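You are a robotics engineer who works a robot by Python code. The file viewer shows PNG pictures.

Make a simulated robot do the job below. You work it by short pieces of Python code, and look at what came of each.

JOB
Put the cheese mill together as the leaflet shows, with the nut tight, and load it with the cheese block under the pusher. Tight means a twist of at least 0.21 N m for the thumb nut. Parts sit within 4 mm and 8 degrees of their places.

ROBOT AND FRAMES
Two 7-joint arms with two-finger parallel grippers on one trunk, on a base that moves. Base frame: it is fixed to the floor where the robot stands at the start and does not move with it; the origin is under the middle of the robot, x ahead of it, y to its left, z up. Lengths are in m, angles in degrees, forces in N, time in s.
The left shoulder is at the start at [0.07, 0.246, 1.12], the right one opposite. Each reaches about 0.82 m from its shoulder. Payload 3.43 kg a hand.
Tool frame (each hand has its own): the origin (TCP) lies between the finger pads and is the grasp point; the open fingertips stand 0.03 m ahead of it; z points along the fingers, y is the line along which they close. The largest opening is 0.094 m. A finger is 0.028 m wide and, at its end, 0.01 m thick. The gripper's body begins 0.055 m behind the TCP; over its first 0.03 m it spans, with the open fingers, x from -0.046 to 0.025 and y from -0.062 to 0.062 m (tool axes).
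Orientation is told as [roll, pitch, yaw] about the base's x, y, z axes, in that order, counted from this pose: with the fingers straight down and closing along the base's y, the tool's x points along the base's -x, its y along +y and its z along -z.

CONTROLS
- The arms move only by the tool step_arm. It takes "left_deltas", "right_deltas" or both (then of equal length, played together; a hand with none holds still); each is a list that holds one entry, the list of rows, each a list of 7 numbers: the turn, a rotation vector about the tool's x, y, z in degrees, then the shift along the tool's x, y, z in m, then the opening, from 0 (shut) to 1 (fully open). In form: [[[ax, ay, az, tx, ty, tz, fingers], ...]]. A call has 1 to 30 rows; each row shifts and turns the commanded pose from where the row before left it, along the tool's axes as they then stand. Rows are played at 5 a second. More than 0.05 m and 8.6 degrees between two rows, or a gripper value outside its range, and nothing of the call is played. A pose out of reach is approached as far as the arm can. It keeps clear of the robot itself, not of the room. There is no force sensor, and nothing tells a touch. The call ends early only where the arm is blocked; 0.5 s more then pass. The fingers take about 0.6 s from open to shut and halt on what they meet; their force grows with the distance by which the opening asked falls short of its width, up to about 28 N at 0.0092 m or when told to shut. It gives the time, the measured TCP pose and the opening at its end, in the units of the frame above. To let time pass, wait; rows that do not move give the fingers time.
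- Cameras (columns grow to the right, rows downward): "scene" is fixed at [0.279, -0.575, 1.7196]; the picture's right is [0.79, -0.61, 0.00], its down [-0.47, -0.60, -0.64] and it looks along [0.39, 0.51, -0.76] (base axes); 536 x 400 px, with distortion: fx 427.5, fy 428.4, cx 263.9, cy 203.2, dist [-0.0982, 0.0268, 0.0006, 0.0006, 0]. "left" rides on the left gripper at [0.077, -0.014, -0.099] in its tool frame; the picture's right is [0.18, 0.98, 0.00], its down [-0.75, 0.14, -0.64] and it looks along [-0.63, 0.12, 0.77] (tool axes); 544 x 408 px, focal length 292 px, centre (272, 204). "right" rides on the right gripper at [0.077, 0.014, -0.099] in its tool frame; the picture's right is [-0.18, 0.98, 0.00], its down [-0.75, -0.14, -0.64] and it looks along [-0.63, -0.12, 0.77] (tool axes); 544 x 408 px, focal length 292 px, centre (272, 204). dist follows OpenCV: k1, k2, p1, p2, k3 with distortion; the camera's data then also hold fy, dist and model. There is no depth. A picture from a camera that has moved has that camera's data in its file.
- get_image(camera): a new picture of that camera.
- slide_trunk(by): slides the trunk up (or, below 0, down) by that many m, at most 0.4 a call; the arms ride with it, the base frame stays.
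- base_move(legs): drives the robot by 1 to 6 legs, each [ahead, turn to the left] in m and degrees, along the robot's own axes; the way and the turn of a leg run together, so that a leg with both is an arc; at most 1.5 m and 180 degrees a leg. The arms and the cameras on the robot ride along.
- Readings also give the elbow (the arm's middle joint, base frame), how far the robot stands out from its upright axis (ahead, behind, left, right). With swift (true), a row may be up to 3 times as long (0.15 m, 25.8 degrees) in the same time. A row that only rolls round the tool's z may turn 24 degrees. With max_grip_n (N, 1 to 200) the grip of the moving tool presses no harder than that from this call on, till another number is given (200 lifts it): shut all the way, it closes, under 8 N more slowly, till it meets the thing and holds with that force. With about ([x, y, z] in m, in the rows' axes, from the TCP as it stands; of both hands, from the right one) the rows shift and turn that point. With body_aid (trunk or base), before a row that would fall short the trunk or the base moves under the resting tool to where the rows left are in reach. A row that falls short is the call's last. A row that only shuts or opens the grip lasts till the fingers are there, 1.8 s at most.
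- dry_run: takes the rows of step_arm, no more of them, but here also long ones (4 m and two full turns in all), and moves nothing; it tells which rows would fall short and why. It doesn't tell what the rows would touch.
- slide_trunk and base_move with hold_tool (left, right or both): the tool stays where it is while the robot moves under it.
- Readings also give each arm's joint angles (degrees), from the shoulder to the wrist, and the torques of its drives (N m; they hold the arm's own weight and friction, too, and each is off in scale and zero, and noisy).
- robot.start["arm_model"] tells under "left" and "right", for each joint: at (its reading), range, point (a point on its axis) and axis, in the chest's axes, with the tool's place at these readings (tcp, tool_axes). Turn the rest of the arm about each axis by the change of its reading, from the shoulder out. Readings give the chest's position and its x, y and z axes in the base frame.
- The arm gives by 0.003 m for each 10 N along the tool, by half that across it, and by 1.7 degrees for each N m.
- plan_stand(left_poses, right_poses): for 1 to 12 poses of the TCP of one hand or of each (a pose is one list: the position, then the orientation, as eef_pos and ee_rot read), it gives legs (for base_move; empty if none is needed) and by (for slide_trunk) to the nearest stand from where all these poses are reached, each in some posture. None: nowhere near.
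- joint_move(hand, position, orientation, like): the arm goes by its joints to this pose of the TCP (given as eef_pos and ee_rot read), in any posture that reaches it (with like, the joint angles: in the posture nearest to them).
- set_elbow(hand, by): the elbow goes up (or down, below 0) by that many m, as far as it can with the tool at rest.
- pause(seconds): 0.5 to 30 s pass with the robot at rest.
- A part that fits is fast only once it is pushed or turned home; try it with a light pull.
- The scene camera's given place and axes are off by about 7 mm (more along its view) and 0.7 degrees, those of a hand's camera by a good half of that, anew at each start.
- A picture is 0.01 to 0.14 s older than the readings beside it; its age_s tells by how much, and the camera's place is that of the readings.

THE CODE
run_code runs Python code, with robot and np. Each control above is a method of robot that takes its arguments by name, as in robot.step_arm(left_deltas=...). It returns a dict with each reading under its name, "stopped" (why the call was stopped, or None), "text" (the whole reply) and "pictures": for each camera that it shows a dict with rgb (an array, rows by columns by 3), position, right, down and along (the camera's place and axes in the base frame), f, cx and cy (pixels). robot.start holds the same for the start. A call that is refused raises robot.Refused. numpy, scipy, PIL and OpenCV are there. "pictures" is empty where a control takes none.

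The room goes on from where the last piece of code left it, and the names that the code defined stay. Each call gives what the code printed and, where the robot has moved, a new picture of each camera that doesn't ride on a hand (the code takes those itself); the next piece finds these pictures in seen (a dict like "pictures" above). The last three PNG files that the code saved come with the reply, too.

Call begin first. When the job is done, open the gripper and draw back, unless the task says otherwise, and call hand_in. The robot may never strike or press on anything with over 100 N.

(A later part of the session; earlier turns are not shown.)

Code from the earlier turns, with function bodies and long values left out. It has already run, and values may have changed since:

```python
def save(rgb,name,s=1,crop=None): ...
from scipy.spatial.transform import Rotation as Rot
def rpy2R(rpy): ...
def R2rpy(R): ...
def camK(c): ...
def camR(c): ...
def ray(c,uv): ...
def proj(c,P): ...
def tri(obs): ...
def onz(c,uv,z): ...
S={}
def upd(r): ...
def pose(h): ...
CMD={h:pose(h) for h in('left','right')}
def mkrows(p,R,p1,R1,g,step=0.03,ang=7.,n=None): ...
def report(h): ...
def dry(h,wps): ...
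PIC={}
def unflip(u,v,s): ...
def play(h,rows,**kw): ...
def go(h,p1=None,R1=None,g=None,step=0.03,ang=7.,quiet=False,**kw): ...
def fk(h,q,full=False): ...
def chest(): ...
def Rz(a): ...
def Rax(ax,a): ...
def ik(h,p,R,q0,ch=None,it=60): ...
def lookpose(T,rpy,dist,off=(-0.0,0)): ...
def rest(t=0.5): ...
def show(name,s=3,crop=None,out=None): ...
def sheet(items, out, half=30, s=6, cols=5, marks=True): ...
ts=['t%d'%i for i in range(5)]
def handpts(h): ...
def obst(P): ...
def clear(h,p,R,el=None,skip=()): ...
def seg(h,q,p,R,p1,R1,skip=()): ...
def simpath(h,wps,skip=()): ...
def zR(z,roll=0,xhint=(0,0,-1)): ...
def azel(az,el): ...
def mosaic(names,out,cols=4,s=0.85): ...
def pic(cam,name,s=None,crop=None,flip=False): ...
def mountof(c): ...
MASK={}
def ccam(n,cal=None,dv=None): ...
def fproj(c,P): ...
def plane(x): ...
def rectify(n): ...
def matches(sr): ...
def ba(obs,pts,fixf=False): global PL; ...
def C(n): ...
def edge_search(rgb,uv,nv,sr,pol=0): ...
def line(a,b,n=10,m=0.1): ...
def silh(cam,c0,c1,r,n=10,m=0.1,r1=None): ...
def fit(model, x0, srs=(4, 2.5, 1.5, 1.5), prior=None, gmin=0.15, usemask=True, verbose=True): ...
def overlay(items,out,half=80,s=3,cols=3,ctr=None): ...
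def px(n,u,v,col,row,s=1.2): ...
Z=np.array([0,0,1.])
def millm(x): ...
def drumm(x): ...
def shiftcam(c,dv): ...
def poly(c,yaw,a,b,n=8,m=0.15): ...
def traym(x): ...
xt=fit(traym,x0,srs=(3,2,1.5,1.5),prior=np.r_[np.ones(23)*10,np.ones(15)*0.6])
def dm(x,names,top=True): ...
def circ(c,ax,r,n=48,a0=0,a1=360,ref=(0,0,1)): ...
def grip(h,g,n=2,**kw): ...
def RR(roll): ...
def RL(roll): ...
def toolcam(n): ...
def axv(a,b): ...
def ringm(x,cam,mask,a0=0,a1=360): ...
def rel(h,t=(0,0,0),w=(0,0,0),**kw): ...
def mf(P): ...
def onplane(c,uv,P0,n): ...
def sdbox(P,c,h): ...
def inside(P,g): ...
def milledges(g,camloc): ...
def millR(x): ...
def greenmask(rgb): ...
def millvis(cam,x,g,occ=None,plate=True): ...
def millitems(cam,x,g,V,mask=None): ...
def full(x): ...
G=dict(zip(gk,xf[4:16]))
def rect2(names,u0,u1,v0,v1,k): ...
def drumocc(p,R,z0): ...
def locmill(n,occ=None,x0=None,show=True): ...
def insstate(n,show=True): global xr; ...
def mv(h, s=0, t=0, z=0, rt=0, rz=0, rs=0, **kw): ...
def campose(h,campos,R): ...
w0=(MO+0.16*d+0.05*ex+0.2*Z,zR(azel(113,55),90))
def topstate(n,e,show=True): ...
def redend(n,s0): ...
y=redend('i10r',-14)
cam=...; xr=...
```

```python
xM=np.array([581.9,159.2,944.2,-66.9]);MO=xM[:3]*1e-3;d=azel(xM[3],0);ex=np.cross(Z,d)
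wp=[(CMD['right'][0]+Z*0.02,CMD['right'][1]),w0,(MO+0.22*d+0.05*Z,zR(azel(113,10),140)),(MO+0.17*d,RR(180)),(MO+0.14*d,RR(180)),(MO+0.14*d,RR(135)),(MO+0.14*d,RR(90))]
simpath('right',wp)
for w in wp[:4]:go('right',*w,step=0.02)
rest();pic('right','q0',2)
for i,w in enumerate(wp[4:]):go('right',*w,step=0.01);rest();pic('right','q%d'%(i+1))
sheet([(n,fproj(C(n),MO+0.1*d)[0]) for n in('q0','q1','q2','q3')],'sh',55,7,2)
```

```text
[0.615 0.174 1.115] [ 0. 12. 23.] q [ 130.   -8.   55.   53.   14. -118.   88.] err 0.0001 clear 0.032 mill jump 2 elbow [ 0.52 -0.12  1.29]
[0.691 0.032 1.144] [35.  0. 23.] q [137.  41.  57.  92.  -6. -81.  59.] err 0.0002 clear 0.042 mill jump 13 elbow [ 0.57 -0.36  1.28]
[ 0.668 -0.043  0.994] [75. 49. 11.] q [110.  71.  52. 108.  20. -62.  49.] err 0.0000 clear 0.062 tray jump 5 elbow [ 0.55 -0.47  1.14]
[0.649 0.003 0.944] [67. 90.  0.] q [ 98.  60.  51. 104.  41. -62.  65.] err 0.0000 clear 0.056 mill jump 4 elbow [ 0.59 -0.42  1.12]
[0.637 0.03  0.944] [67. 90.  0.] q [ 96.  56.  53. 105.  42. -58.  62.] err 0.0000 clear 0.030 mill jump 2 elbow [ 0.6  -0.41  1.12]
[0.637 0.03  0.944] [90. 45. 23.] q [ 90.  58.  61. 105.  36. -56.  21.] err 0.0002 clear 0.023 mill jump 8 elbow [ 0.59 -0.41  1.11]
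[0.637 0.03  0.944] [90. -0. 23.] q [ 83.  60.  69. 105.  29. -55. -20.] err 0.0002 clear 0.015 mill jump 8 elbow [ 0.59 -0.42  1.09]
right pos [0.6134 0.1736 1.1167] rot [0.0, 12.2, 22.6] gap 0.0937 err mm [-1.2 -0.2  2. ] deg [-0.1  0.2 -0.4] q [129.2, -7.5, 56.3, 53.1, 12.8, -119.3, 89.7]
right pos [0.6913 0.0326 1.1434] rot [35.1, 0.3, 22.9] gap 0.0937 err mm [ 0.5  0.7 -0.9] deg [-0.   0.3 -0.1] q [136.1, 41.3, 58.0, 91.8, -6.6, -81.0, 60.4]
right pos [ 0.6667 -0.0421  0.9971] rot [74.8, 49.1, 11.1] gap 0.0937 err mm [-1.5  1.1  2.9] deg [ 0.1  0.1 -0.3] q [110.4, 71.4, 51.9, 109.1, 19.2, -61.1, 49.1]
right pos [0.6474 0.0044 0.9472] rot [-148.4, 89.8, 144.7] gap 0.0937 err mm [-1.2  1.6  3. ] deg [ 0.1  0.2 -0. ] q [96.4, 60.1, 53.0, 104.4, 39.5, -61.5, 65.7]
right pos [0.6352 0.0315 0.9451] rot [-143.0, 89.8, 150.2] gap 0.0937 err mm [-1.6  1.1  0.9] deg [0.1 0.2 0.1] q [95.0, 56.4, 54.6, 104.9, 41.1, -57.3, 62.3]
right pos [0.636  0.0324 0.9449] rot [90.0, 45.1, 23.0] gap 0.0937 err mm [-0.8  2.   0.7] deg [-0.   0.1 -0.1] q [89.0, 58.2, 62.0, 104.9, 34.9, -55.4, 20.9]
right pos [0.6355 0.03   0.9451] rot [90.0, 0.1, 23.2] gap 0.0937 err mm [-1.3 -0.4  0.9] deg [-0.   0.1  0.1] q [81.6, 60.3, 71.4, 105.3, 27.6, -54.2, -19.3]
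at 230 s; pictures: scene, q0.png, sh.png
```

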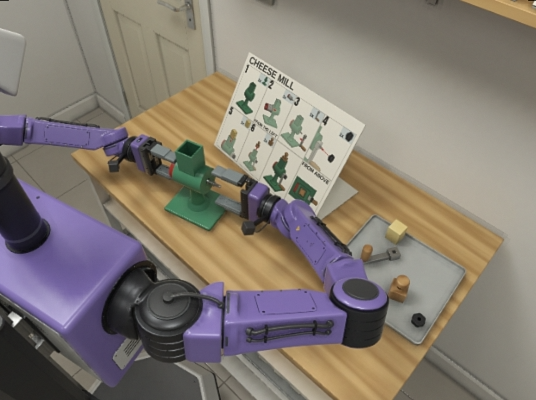

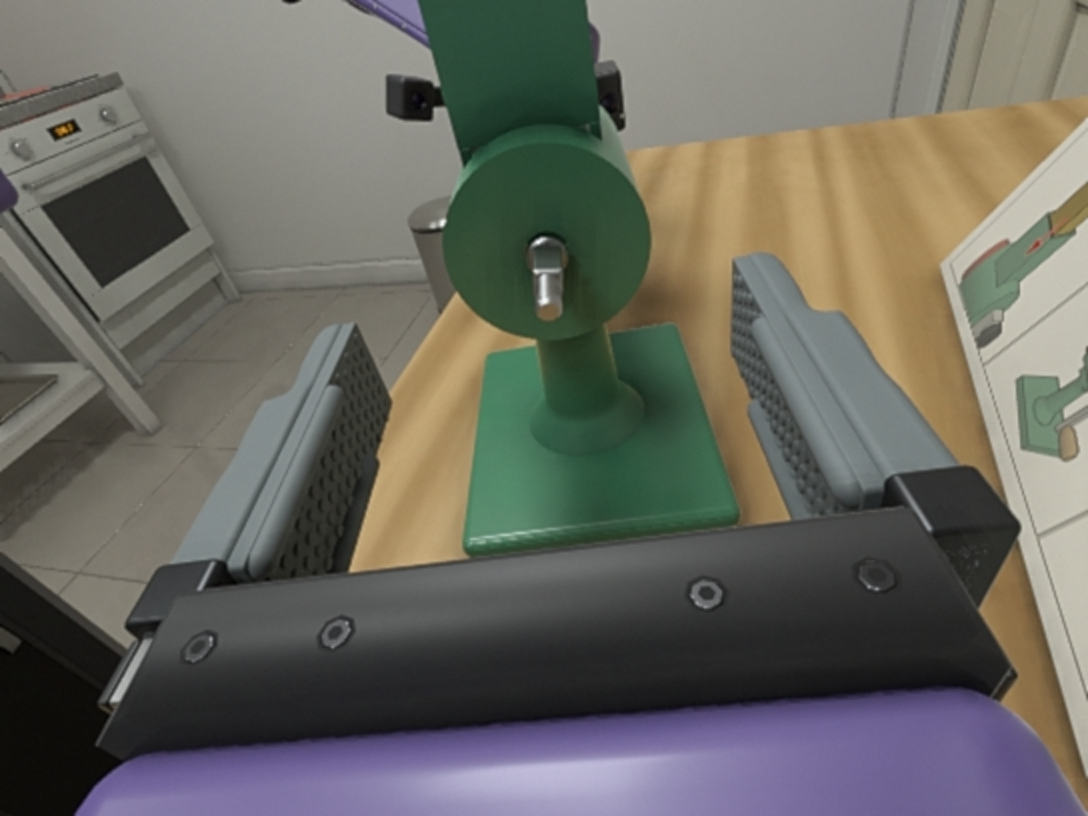

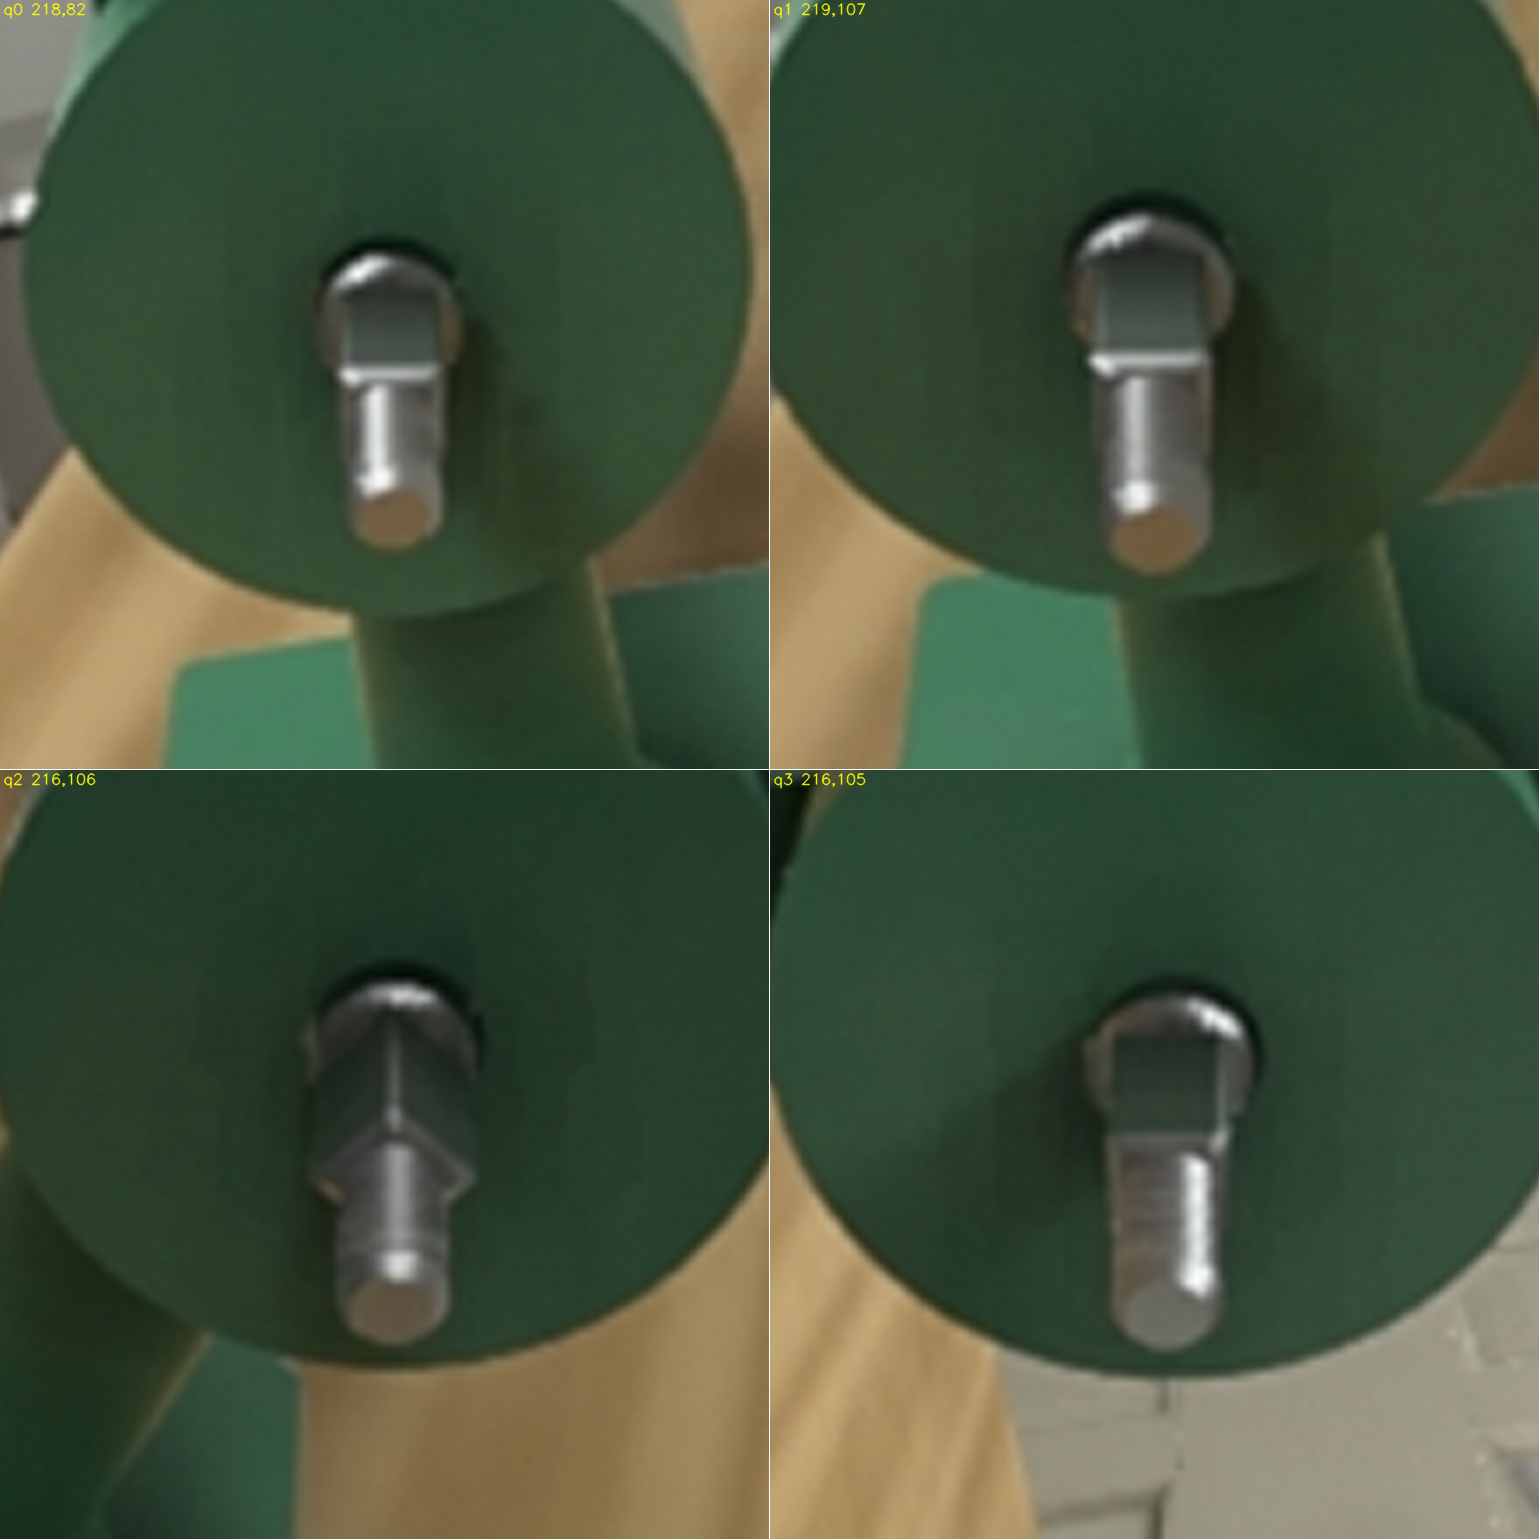

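```python
def shaftocc(Q):
    q=Q-MO;s=q@d;r=np.hypot(q@ex,q[...,2]);return (r<0.0075)&(s>0.084)&(s<0.124)
def millcam(n,occ=shaftocc,show=False):
    # camera expressed in the mill's own frame (s,t,z), metres
    cam=C(n);V=millvis(cam,xM,G,occ);m=MASK[PIC[n]['cam']]
    V=[(k,r) for k,r in V if not 6<=k<14]
    x=fit(lambda x:millitems(cam,x,G,V,m),xM,srs=(4,2.5,1.5,1.2),prior=np.array([3,3,3,0.3]))
    if show:overlay(millitems(cam,x,G,V),'ov_'+n,150,3,1)
    Rm=millR(x);c=dict(cam);c['position']=Rm.T@(cam['position']-x[:3]*1e-3);c['R']=Rm.T@cam['R'];c['right'],c['down'],c['along']=c['R'].T
    c['tool']=(Rm.T@(cam['tool'][0]-x[:3]*1e-3),Rm.T@cam['tool'][1]);return c
MC={n:millcam(n) for n in('q0','q1','q2','q3')}
def tp(u0,v0,x,y,s=7,T=770):return np.array([u0+(x%T+0.5)/s-0.5,v0+(y%T+0.5)/s-0.5])
P,e=tri([(MC['q0'],tp(218,82,394,521)),(MC['q1'],tp(219,107,1157,540)),(MC['q2'],tp(216,106,391,1314)),(MC['q3'],tp(216,105,1166,1316))]);print('tip',P*1e3,e)
X=np.array([1.,0,0])
def shm(x):
    out=[]
    for n,c in MC.items():
        tip=x[:3]*1e-3;b=np.array([x[3],x[4],x[5]])*1e-3;e=c['position']-tip
        out+=[(c,None,P) for P in silh(c,tip-0.011*X,tip-0.003*X,x[6]*1e-3,8)]+[(c,None,circ(tip,X,x[7]*1e-3,14,110,250,e)),(c,None,circ(b,X,x[8]*1e-3,10,-50,50,e))]
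    return out
xs=fit(shm,[*P*1e3,86,0,0,3.7,3,6.3],srs=(2,1.5,1.2),prior=np.array([2,2,2,1,1,1,.5,.5,.5]))
for nm,(x_,y_) in dict(front=(394,1128),left=(312,1178),right=(476,1174)).items():
    for s_ in(0.101,0.103):print(nm,s_,onplane(MC['q2'],tp(216,106,x_,y_),s_*X,X)*1e3)
for n,u0,v0,a,b in[('q1',219,107,(1095,359),(1205,356)),('q3',216,105,(1110,1138),(1222,1138)),('q0',218,82,(343,371),(438,368))]:
    A=onplane(MC[n],tp(u0,v0,*a),0.102*X,X);B=onplane(MC[n],tp(u0,v0,*b),0.102*X,X);print(n,A*1e3,B*1e3,np.degrees(np.arctan2(*(B-A)[[2,1]])))
overlay(shm(xs),'ov',35,10,2)
```

```text
x [581.68 159.18 944.19 -66.7 ] 
sd [0.11 0.15 0.07 0.07] n 106 med 0.14
x [580.96 159.26 945.41 -66.83] 
sd [0.1  0.12 0.06 0.07] n 100 med 0.10
x [581.26 159.1  945.9  -66.51] 
sd [0.07 0.13 0.05 0.06] n 89 med 0.15
x [581.33 158.72 945.57 -66.5 ] 
sd [0.07 0.14 0.04 0.06] n 91 med 0.11
tip [121.0749   0.0035  -1.227 ] [array([ 0.1, -0.3]), array([-0.4,  0.2]), array([0.3, 0. ]), array([-0.3,  0.1])]
x [119.67   0.06  -1.15  86.    -0.07  -0.32   4.03   3.82   6.83] 
sd [0.19 0.03 0.04 0.44 0.07 0.09 0.03 0.1  0.19] n 152 med 0.17
front 0.101 [101.      -1.4293   1.426 ]
front 0.103 [103.      -2.1259   2.4178]
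left 0.101 [101.      -4.2584  -5.8966]
left 0.103 [103.      -4.9136  -4.7975]
right 0.101 [101.       6.2647   1.5329]
right 0.103 [103.       5.4553   2.5231]
q1 [102.      -3.6595   3.1137] [102.       4.7458   1.7567] -9.170748060957065
q3 [102.      -3.8125  -4.6269] [102.      -2.1249   3.876 ] 78.77436213088511
q0 [102.      -3.5629   3.3435] [102.       4.7601   2.0038] -9.1435841805468
at 230 s; pictures: ov.png
```

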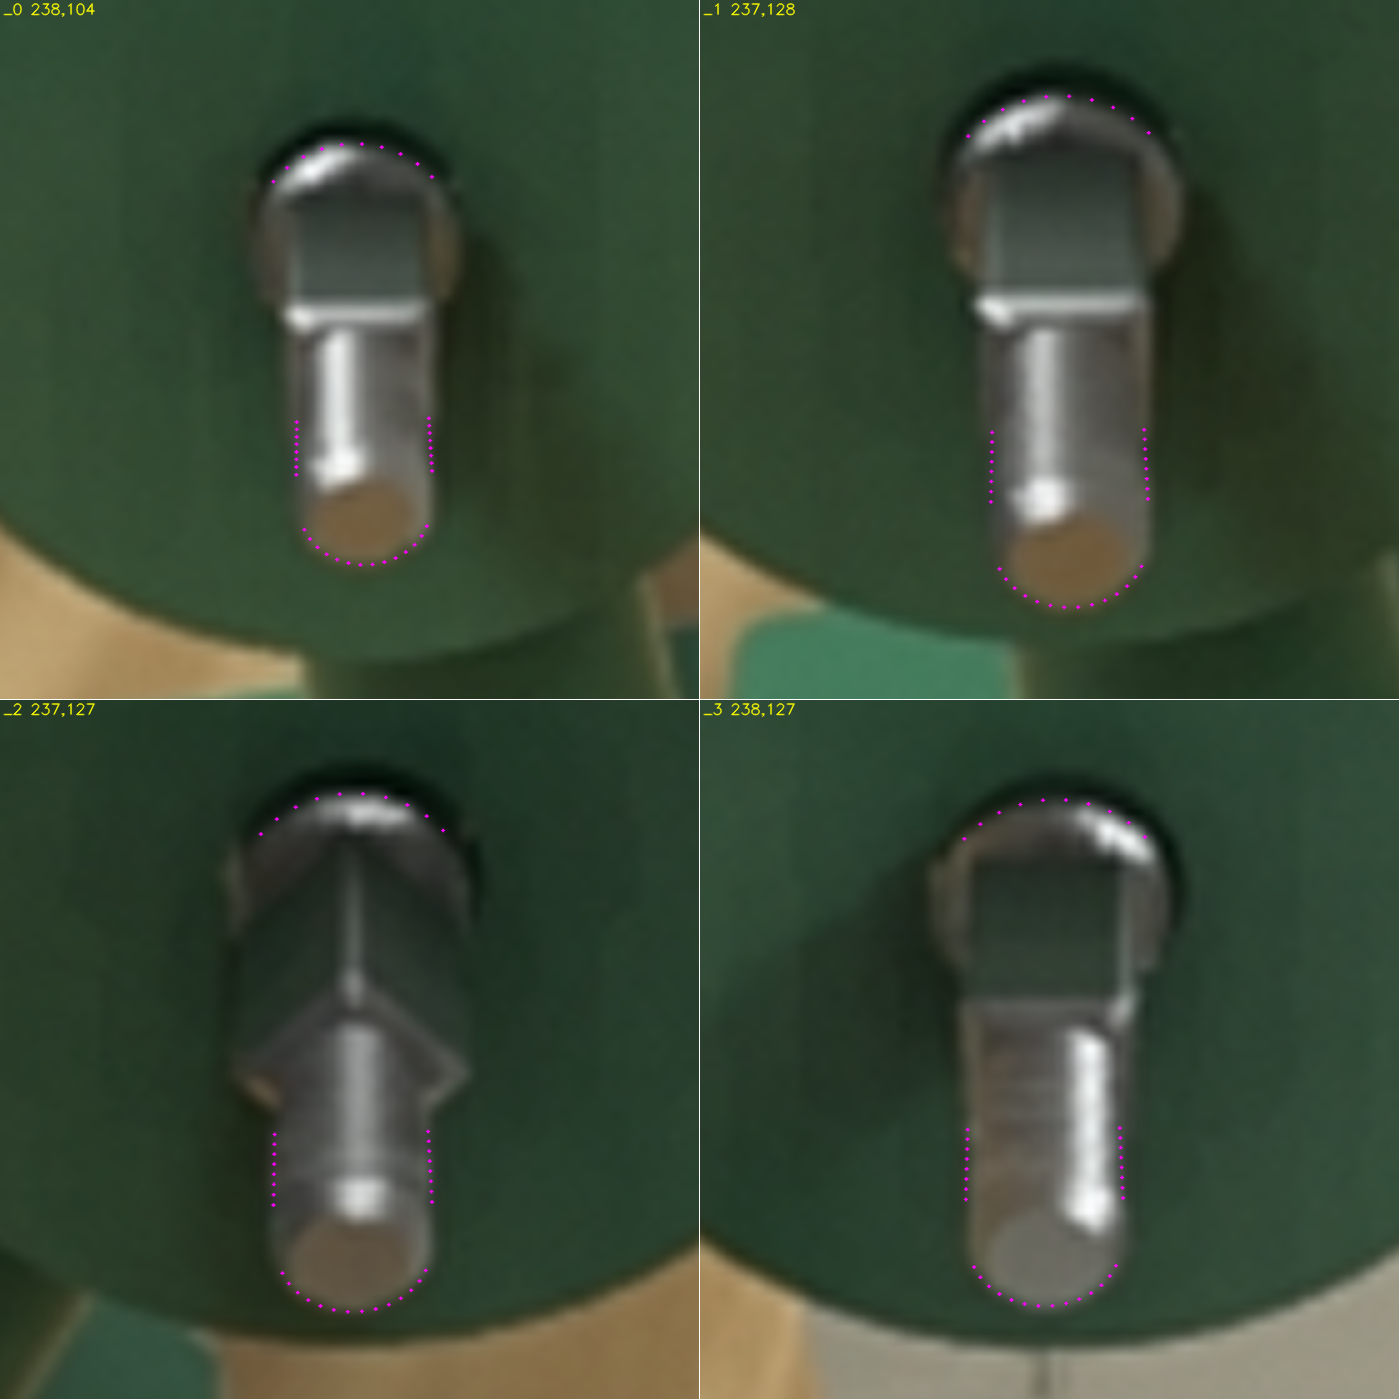

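```python
mv('left',0,0,-0.8,rs=9.8,ang=2)
go('right',MO+0.14*d,RR(125.2));rest();pic('right','q4')
go('right',MO+0.14*d,RR(170.2));rest();pic('right','q5')
MC.update({n:millcam(n) for n in('q4','q5')})
sheet([(n,fproj(MC[n],0.105*X)[0]) for n in('q4','q5')],'sh',35,11,2)
```

```text
left pos [0.5676 0.1883 0.9451] rot [-90.7, -10.0, 23.1] gap 0.057 err mm [0.  0.3 1. ] deg [-0.2 -0.3 -0.1] q [77.2, 59.5, 76.7, 103.5, 24.3, -56.1, -25.8]
right pos [0.6355 0.0314 0.9438] rot [90.0, 35.4, 23.0] gap 0.0937 err mm [-1.3  1.  -0.4] deg [-0.1  0.2 -0.1] q [87.6, 58.9, 64.0, 105.1, 33.2, -55.0, 12.2]
right pos [0.6356 0.0318 0.9441] rot [91.0, 80.6, 24.0] gap 0.0937 err mm [-1.2  1.4 -0.1] deg [-0.   0.4 -0.1] q [94.6, 56.6, 55.2, 105.0, 40.6, -56.9, 52.9]
x [581.84 158.76 944.05 -66.57] 
sd [0.07 0.13 0.05 0.06] n 90 med 0.11
x [582.54 159.43 944.9  -66.77] 
sd [0.09 0.17 0.08 0.08] n 75 med 0.09
at 236 s; pictures: scene, sh.png
```

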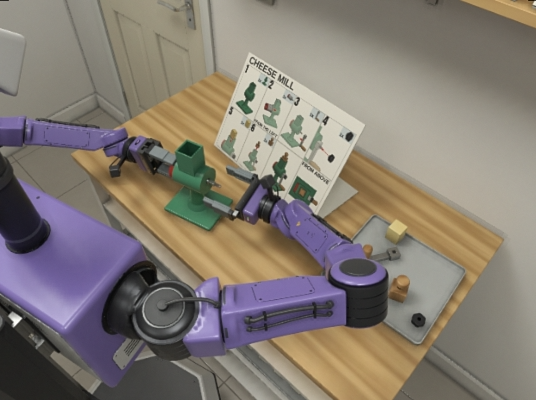

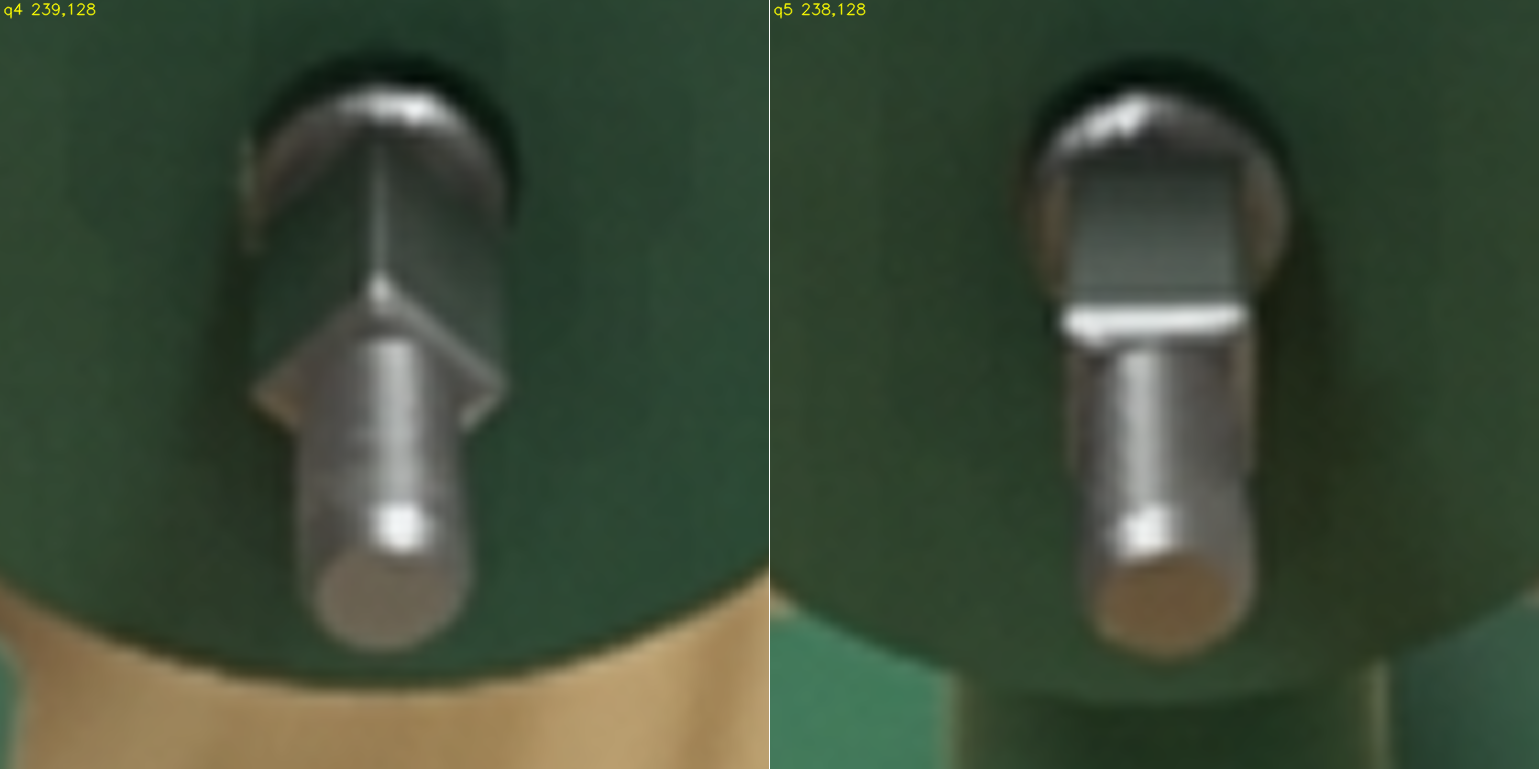

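```python
for n,u0,v0,a,b,s_ in[('q4',239,128,(252,393),(508,387),0.1035),('q5',238,128,(1066,322),(1247,317),0.103)]:
    A=onplane(MC[n],tp(u0,v0,*a,11),s_*X,X);B=onplane(MC[n],tp(u0,v0,*b,11),s_*X,X);print(n,A*1e3,B*1e3,np.degrees(np.arctan2(*(B-A)[[2,1]])))
print(tri([(MC['q4'],tp(239,128,383,600,11)),(MC['q5'],tp(238,128,1165,607,11))]))
hub=np.array([0.895,-0.3099,0.8397]);yawc=156.5
wp=[(MO+0.2*d,RR(170)),(MO+0.27*d+0.12*Z,zR(azel(113,35),100)),([0.80,-0.27,1.08],rpy2R([0,0,70])),([0.88,-0.31,1.03],rpy2R([0,0,130])),([*hub[:2],0.95],rpy2R([0,0,yawc]))]
simpath('right',wp+[([*hub[:2],0.856],rpy2R([0,0,yawc]))],skip=('tray',));dry('right',wp);
```

```text
q4 [103.5     -4.0449  -5.3844] [103.5      4.8624   3.5628] 45.12805333885748
q5 [103.      -4.2885   3.0068] [103.       4.5175   3.0758] 0.4487774560021788
(array([ 0.1213,  0.0002, -0.0009]), [array([-0. ,  0.1]), array([-0. , -0.1])])
[ 0.66  -0.025  0.944] [90. 80. 23.] q [ 98.  64.  52. 103.  38. -67.  60.] err 0.0000 clear 0.056 mill jump 5 elbow [ 0.58 -0.44  1.12]
[ 0.688 -0.089  1.064] [55.  8. 17.] q [129.  75.  55. 109.  -8. -76.  51.] err 0.0000 clear 0.076 table jump 6 elbow [ 0.53 -0.49  1.17]
[ 0.8  -0.27  1.08] [ 0.  0. 70.] q [ 135.   69.   59.   90.  -30. -126.   17.] err 0.0000 clear 0.131 leaf jump 10 elbow [ 0.54 -0.47  1.2 ]
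[ 0.88 -0.31  1.03] [  0.   0. 130.] q [ 114.   63.   71.   69.  -40. -120.  -61.] err 0.0000 clear 0.129 leaf jump 11 elbow [ 0.57 -0.44  1.17]
[ 0.895 -0.31   0.95 ] [  0.   0. 156.] q [ 102.   63.   75.   66.  -49. -108.  -96.] err 0.0000 clear 0.089 table jump 11 elbow [ 0.58 -0.43  1.14]
[ 0.895 -0.31   0.856] [  0.   0. 156.] q [  92.   61.   74.   65.  -55.  -92. -103.] err 0.0000 clear -0.005 table jump 5 elbow [ 0.59 -0.43  1.12]
every row is in reach
at 236 s; pictures: scene
```

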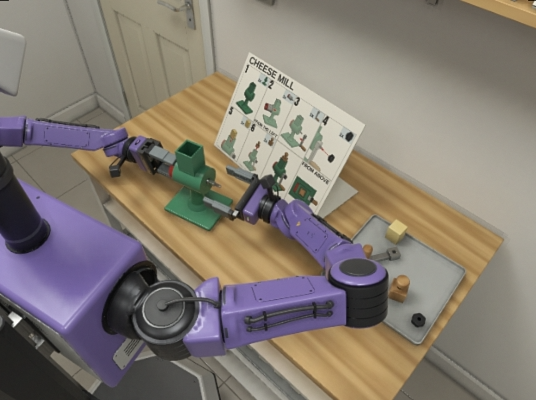

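```python
for w in wp[:3]:go('right',*w,quiet=True)
go('right',*lookpose([0.86,-0.30,0.84],zR(azel(66,55),0),0.12,(-0.02,0)));rest();pic('right','k0',2)
go('right',*wp[3]);go('right',*wp[4],step=0.02);rest();pic('right','k1',2);
```

```text
right pos [ 0.8231 -0.3784  0.9288] rot [-0.2, -34.7, 65.8] gap 0.0937 err mm [-2.2 -0.6  2. ] deg [-0.3 -0.  -0.3] q [124.3, 99.5, 54.9, 90.3, -44.9, -79.3, -32.9]
right pos [ 0.8781 -0.3073  1.0289] rot [0.2, -0.1, 129.8] gap 0.0937 err mm [-1.9  2.7 -1.1] deg [-0.1  0.2 -0.2] q [123.3, 61.4, 57.4, 69.4, -37.1, -114.2, -64.4]
right pos [ 0.8939 -0.3097  0.95  ] rot [-0.1, -0.1, 156.4] gap 0.0937 err mm [-1.1  0.2  0. ] deg [ 0.1  0.1 -0.1] q [111.8, 61.2, 60.0, 66.9, -44.5, -101.8, -98.8]
at 250 s; pictures: scene, k0.png, k1.png
```

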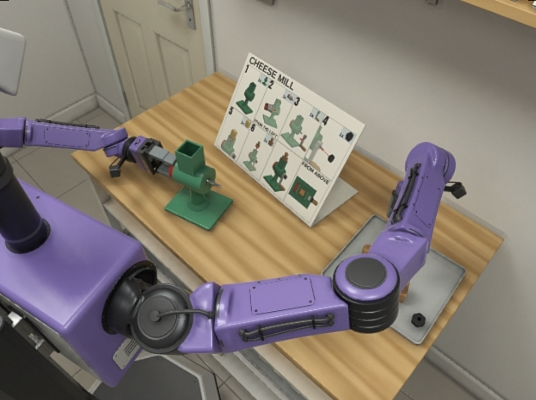

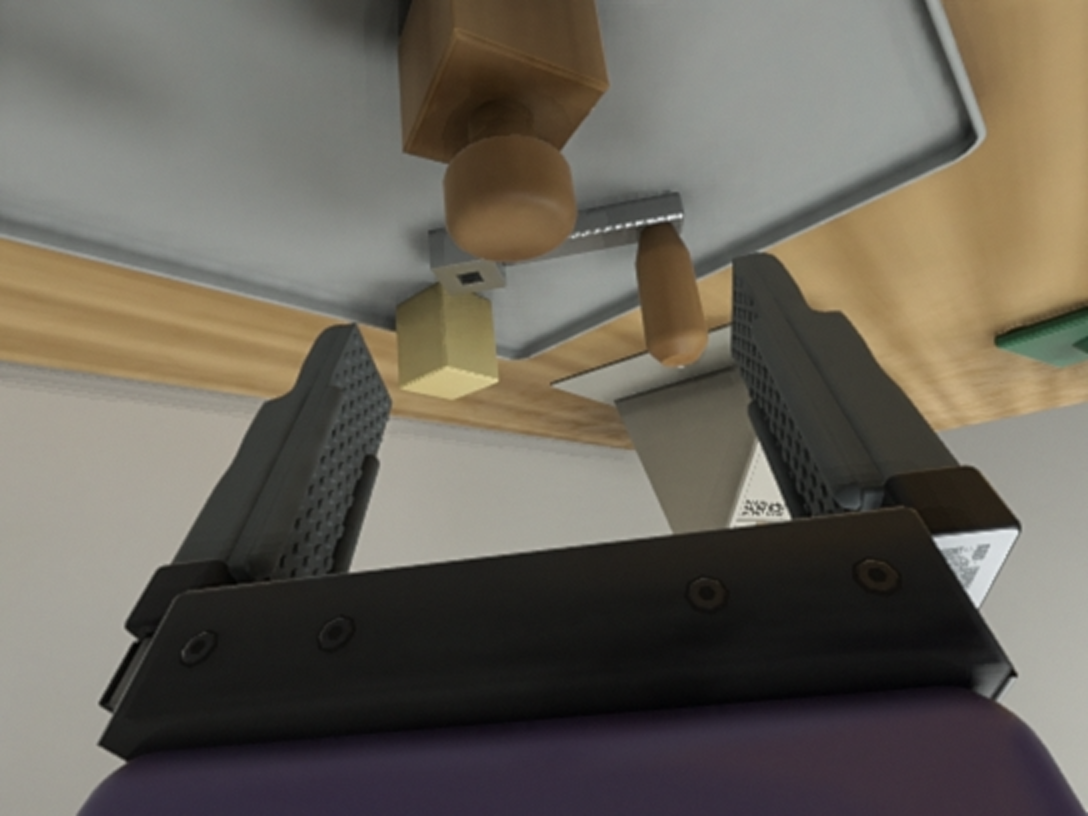

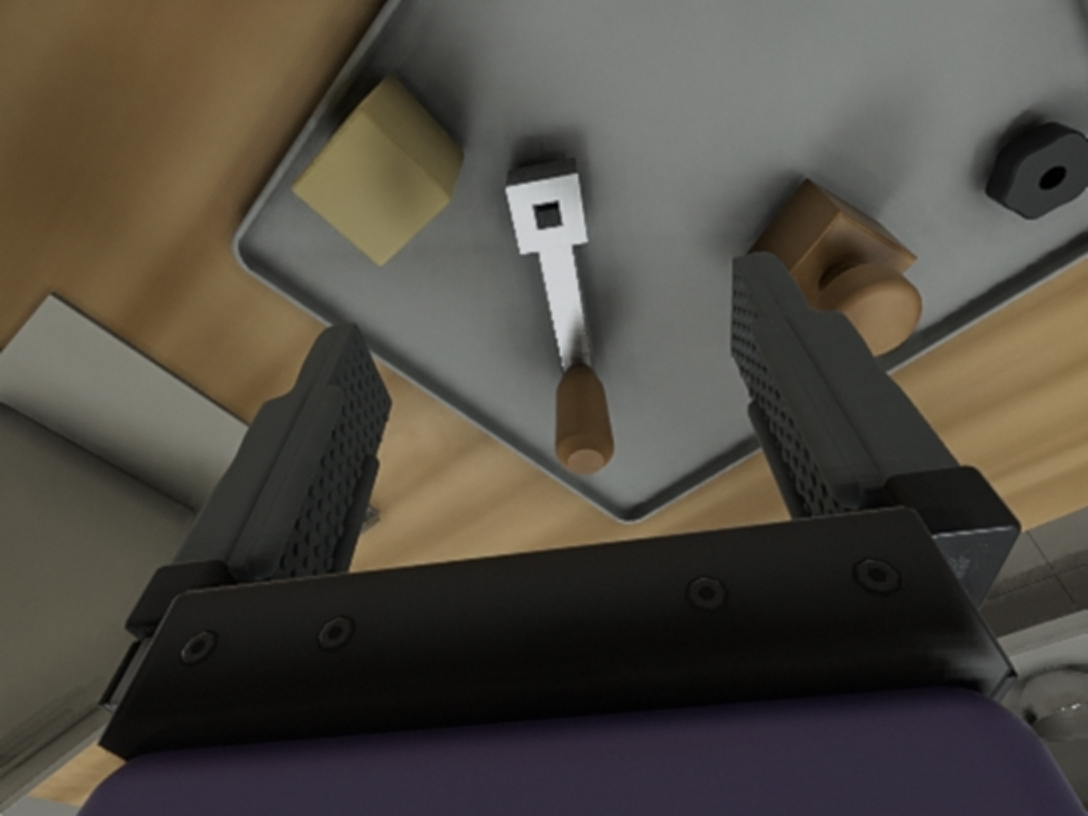

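```python
CC={n:shiftcam(C(n),xt[-15:].reshape(5,3)[i]) for i,n in enumerate(ts)};CC.update({n:C(n) for n in('k0','k1')})
h2=lambda u,v:np.array([u,v])/2-0.25
print('handle tip',tri([(CC['k1'],h2(585,461)),(CC['t4'],h2(622,406)),(CC['t0'],h2(745,75)),(CC['k0'],h2(680,360))]))
print('arm end',tri([(CC['k0'],h2(683,216)),(CC['t2'],h2(725,200)),(CC['t4'],h2(660,340)),(CC['t3'],h2(727,245))]))
def crankR(x):return Rz(x[3])@Rot.from_euler('yx',[x[4],x[5]],degrees=True).as_matrix()
def crm(x):
    Rc=crankR(x);T=lambda P:(np.array(P,float)@Rc.T+x[:3])*1e-3;hw,hh,aw,az=x[6:10];out=[]
    for i,n in enumerate(CC):
        cam=shiftcam(CC[n],x[10+3*i:13+3*i]);m=MASK['right']
        if n!='k0':out+=[(cam,m,T(P)) for P in poly(np.zeros(3),0,hw,hw)+poly(np.zeros(3),0,hh,hh,4,0.25)]
        else:out+=[(cam,m,T(P)) for P in poly(np.zeros(3),0,hw,hw)[:2]+poly(np.zeros(3),0,hh,hh,4,0.25)]
        out+=[(cam,m,T(line([45 if n=='k0' else 20,s*aw,az],[62,s*aw,az],12,0))) for s in(-1,1)]
    return out
xc=fit(crm,np.r_[hub*1e3,156.5,0,0,13.2,4.7,7,-4,np.zeros(21)],srs=(2,1.5,1.2,1),prior=np.r_[3,3,3,2,3,1,1,1,2,3,np.ones(15)*0.3,np.ones(6)*0.7])
overlay(crm(xc),'ov',60,4,4)
```

```text
handle tip (array([ 0.8223, -0.2799,  0.8921]), [array([ 1. , -1.8]), array([0. , 1.2]), array([ 0.3, -0.7]), array([-0.2,  0.4])])
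arm end (array([ 0.8097, -0.2829,  0.8362]), [array([-0. , -0.4]), array([0. , 0.4]), array([-0.5,  1. ]), array([ 0.1, -1.2])])
x [ 894.73 -310.04  840.26  156.19    1.7     0.38   13.21    4.53    6.6    -3.89    0.06   -0.16    0.06    0.06    0.08    0.04    0.05   -0.1     0.03
   -0.05    0.05   -0.1    -0.1     0.13    0.02   -0.28   -0.37   -0.12    0.19    0.34   -0.24] 
sd [0.22 0.17 0.41 0.08 0.25 0.31 0.04 0.04 0.04 0.22 0.21 0.16 0.26 0.17 0.2  0.28 0.18 0.15 0.27 0.17 0.19 0.26 0.17 0.22 0.26 0.39 0.49 0.41 0.35 0.18 0.55] n 466 med 0.16
at 250 s; pictures: ov.png
```

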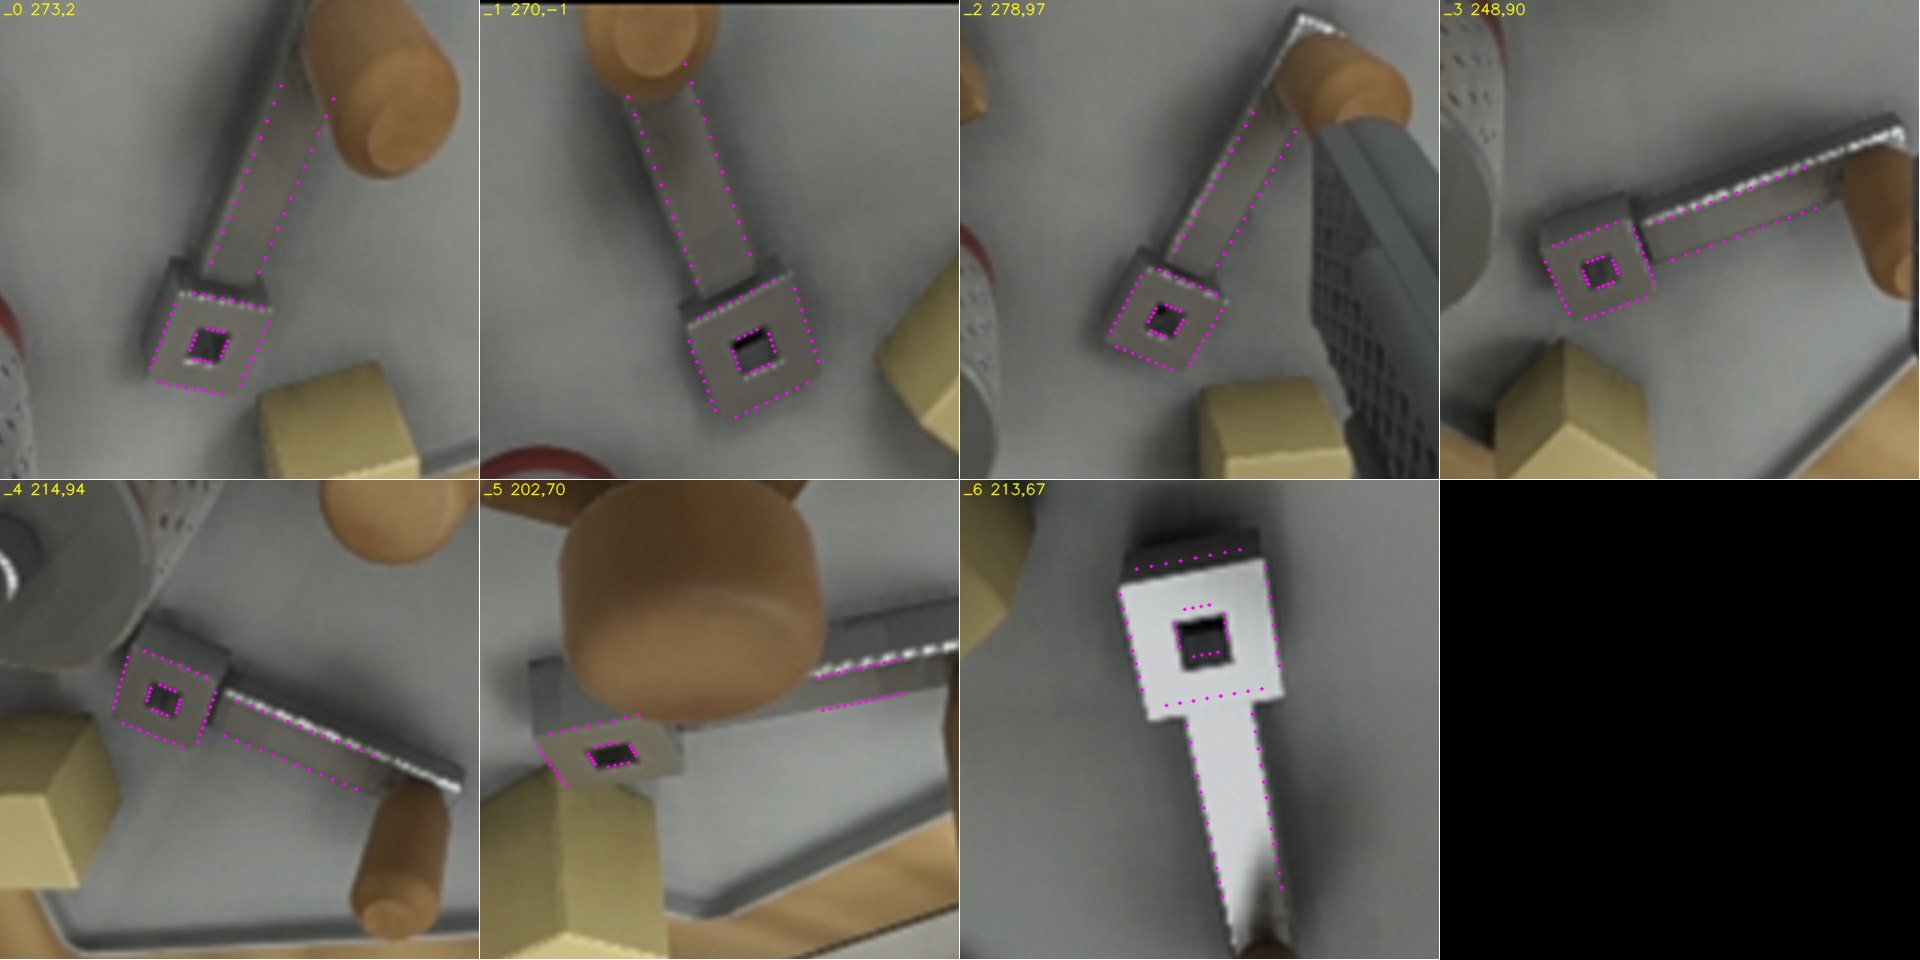

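```python
x0=np.r_[894.2,-310,842,156.2,0,0,13.2,4.7,6.8,-4,np.zeros(21)]
CC={n:C(n) for n in ts+['k0','k1']}
xc=fit(crm,x0,srs=(4,3,2,1.5,1.2,1),prior=np.r_[3,3,3,2,3,1,1,1,1,3,np.ones(21)*0.8])
overlay(crm(xc),'ov',60,4,4)
print(C('k1')['tool'][0],PIC['k1']['tool'][0])
```

```text
x [ 893.92 -310.32  841.57  157.25    0.31   -0.56   13.15    4.51    7.41   -5.9    -0.97   -0.81   -0.93   -0.25   -1.08    0.47    0.84    0.66    0.85
    0.77    1.22    0.18   -1.28    0.51   -0.58   -0.25    0.15    0.23    1.17   -0.64   -0.19] 
sd [0.4  0.37 0.68 0.08 0.26 0.32 0.05 0.04 0.05 0.24 0.51 0.35 0.63 0.39 0.42 0.68 0.43 0.34 0.68 0.38 0.42 0.65 0.38 0.48 0.63 0.5  0.6  0.57 0.55 0.35 0.61] n 467 med 0.19
[ 0.8928 -0.3088  0.9515] [ 0.894  -0.3096  0.9502]
at 250 s; pictures: ov.png
```

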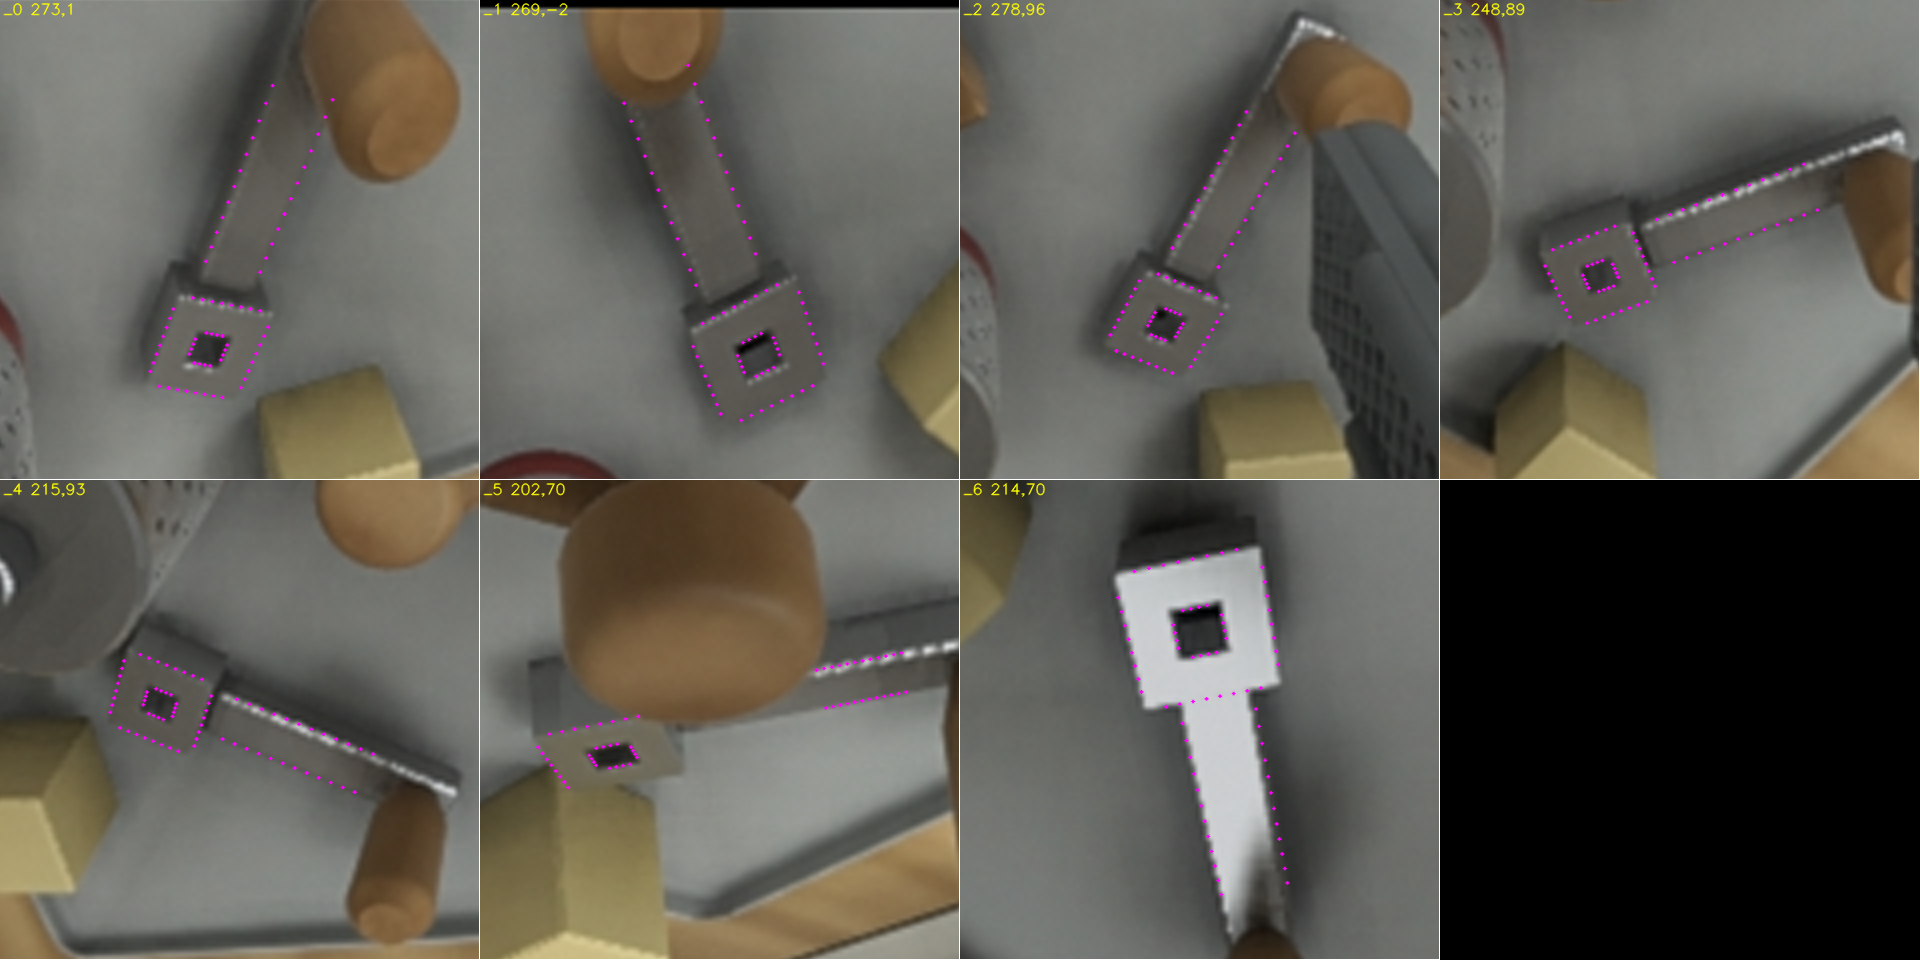

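```python
hub=xc[:3]*1e-3;Rk=rpy2R([0,0,157]);u=azel(157,0)
go('right',hub+0.003*u+Z*0.045,Rk,g=0.42,step=0.015);rest();pic('right','k2',2)
def hubm(x,cam,arm=True):
    # tool frame: x = hub top centre (mm), yaw, pitch, roll
    Rc=np.diag([-1.,1,-1])@crankR(x);T=lambda P:(np.array(P,float)@Rc.T+x[:3])*1e-3
    out=[(cam,None,T(P)) for P in poly(np.zeros(3),0,13.1,13.1,12)+poly(np.zeros(3),0,4.65,4.65,6,0.2)]
    if arm:out+=[(cam,None,T(line([20,s*7.2,-6],[62,s*7.2,-6],12,0))) for s in(-1,1)]
    return out
cam=toolcam('k2')
xh=fit(lambda x:hubm(x,cam),[3,0,45,0,0,0],srs=(4,3,2,1.2),prior=np.array([3,3,3,2,0.5,0.5]));overlay(hubm(xh,cam),'ov',80,5,1)
```

```text
right pos [ 0.8909 -0.3087  0.8869] rot [0.0, 0.0, 157.0] gap 0.0398 err mm [-0.3  0.5  0.3] deg [0. 0. 0.] q [105.2, 61.5, 59.5, 67.9, -49.1, -92.3, -102.8]
x [ 3.58 -0.38 46.66 -0.19 -0.16  0.34] 
sd [0.21 0.05 0.39 0.1  0.35 0.39] n 80 med 0.11
at 252 s; pictures: scene, k2.png, ov.png
```

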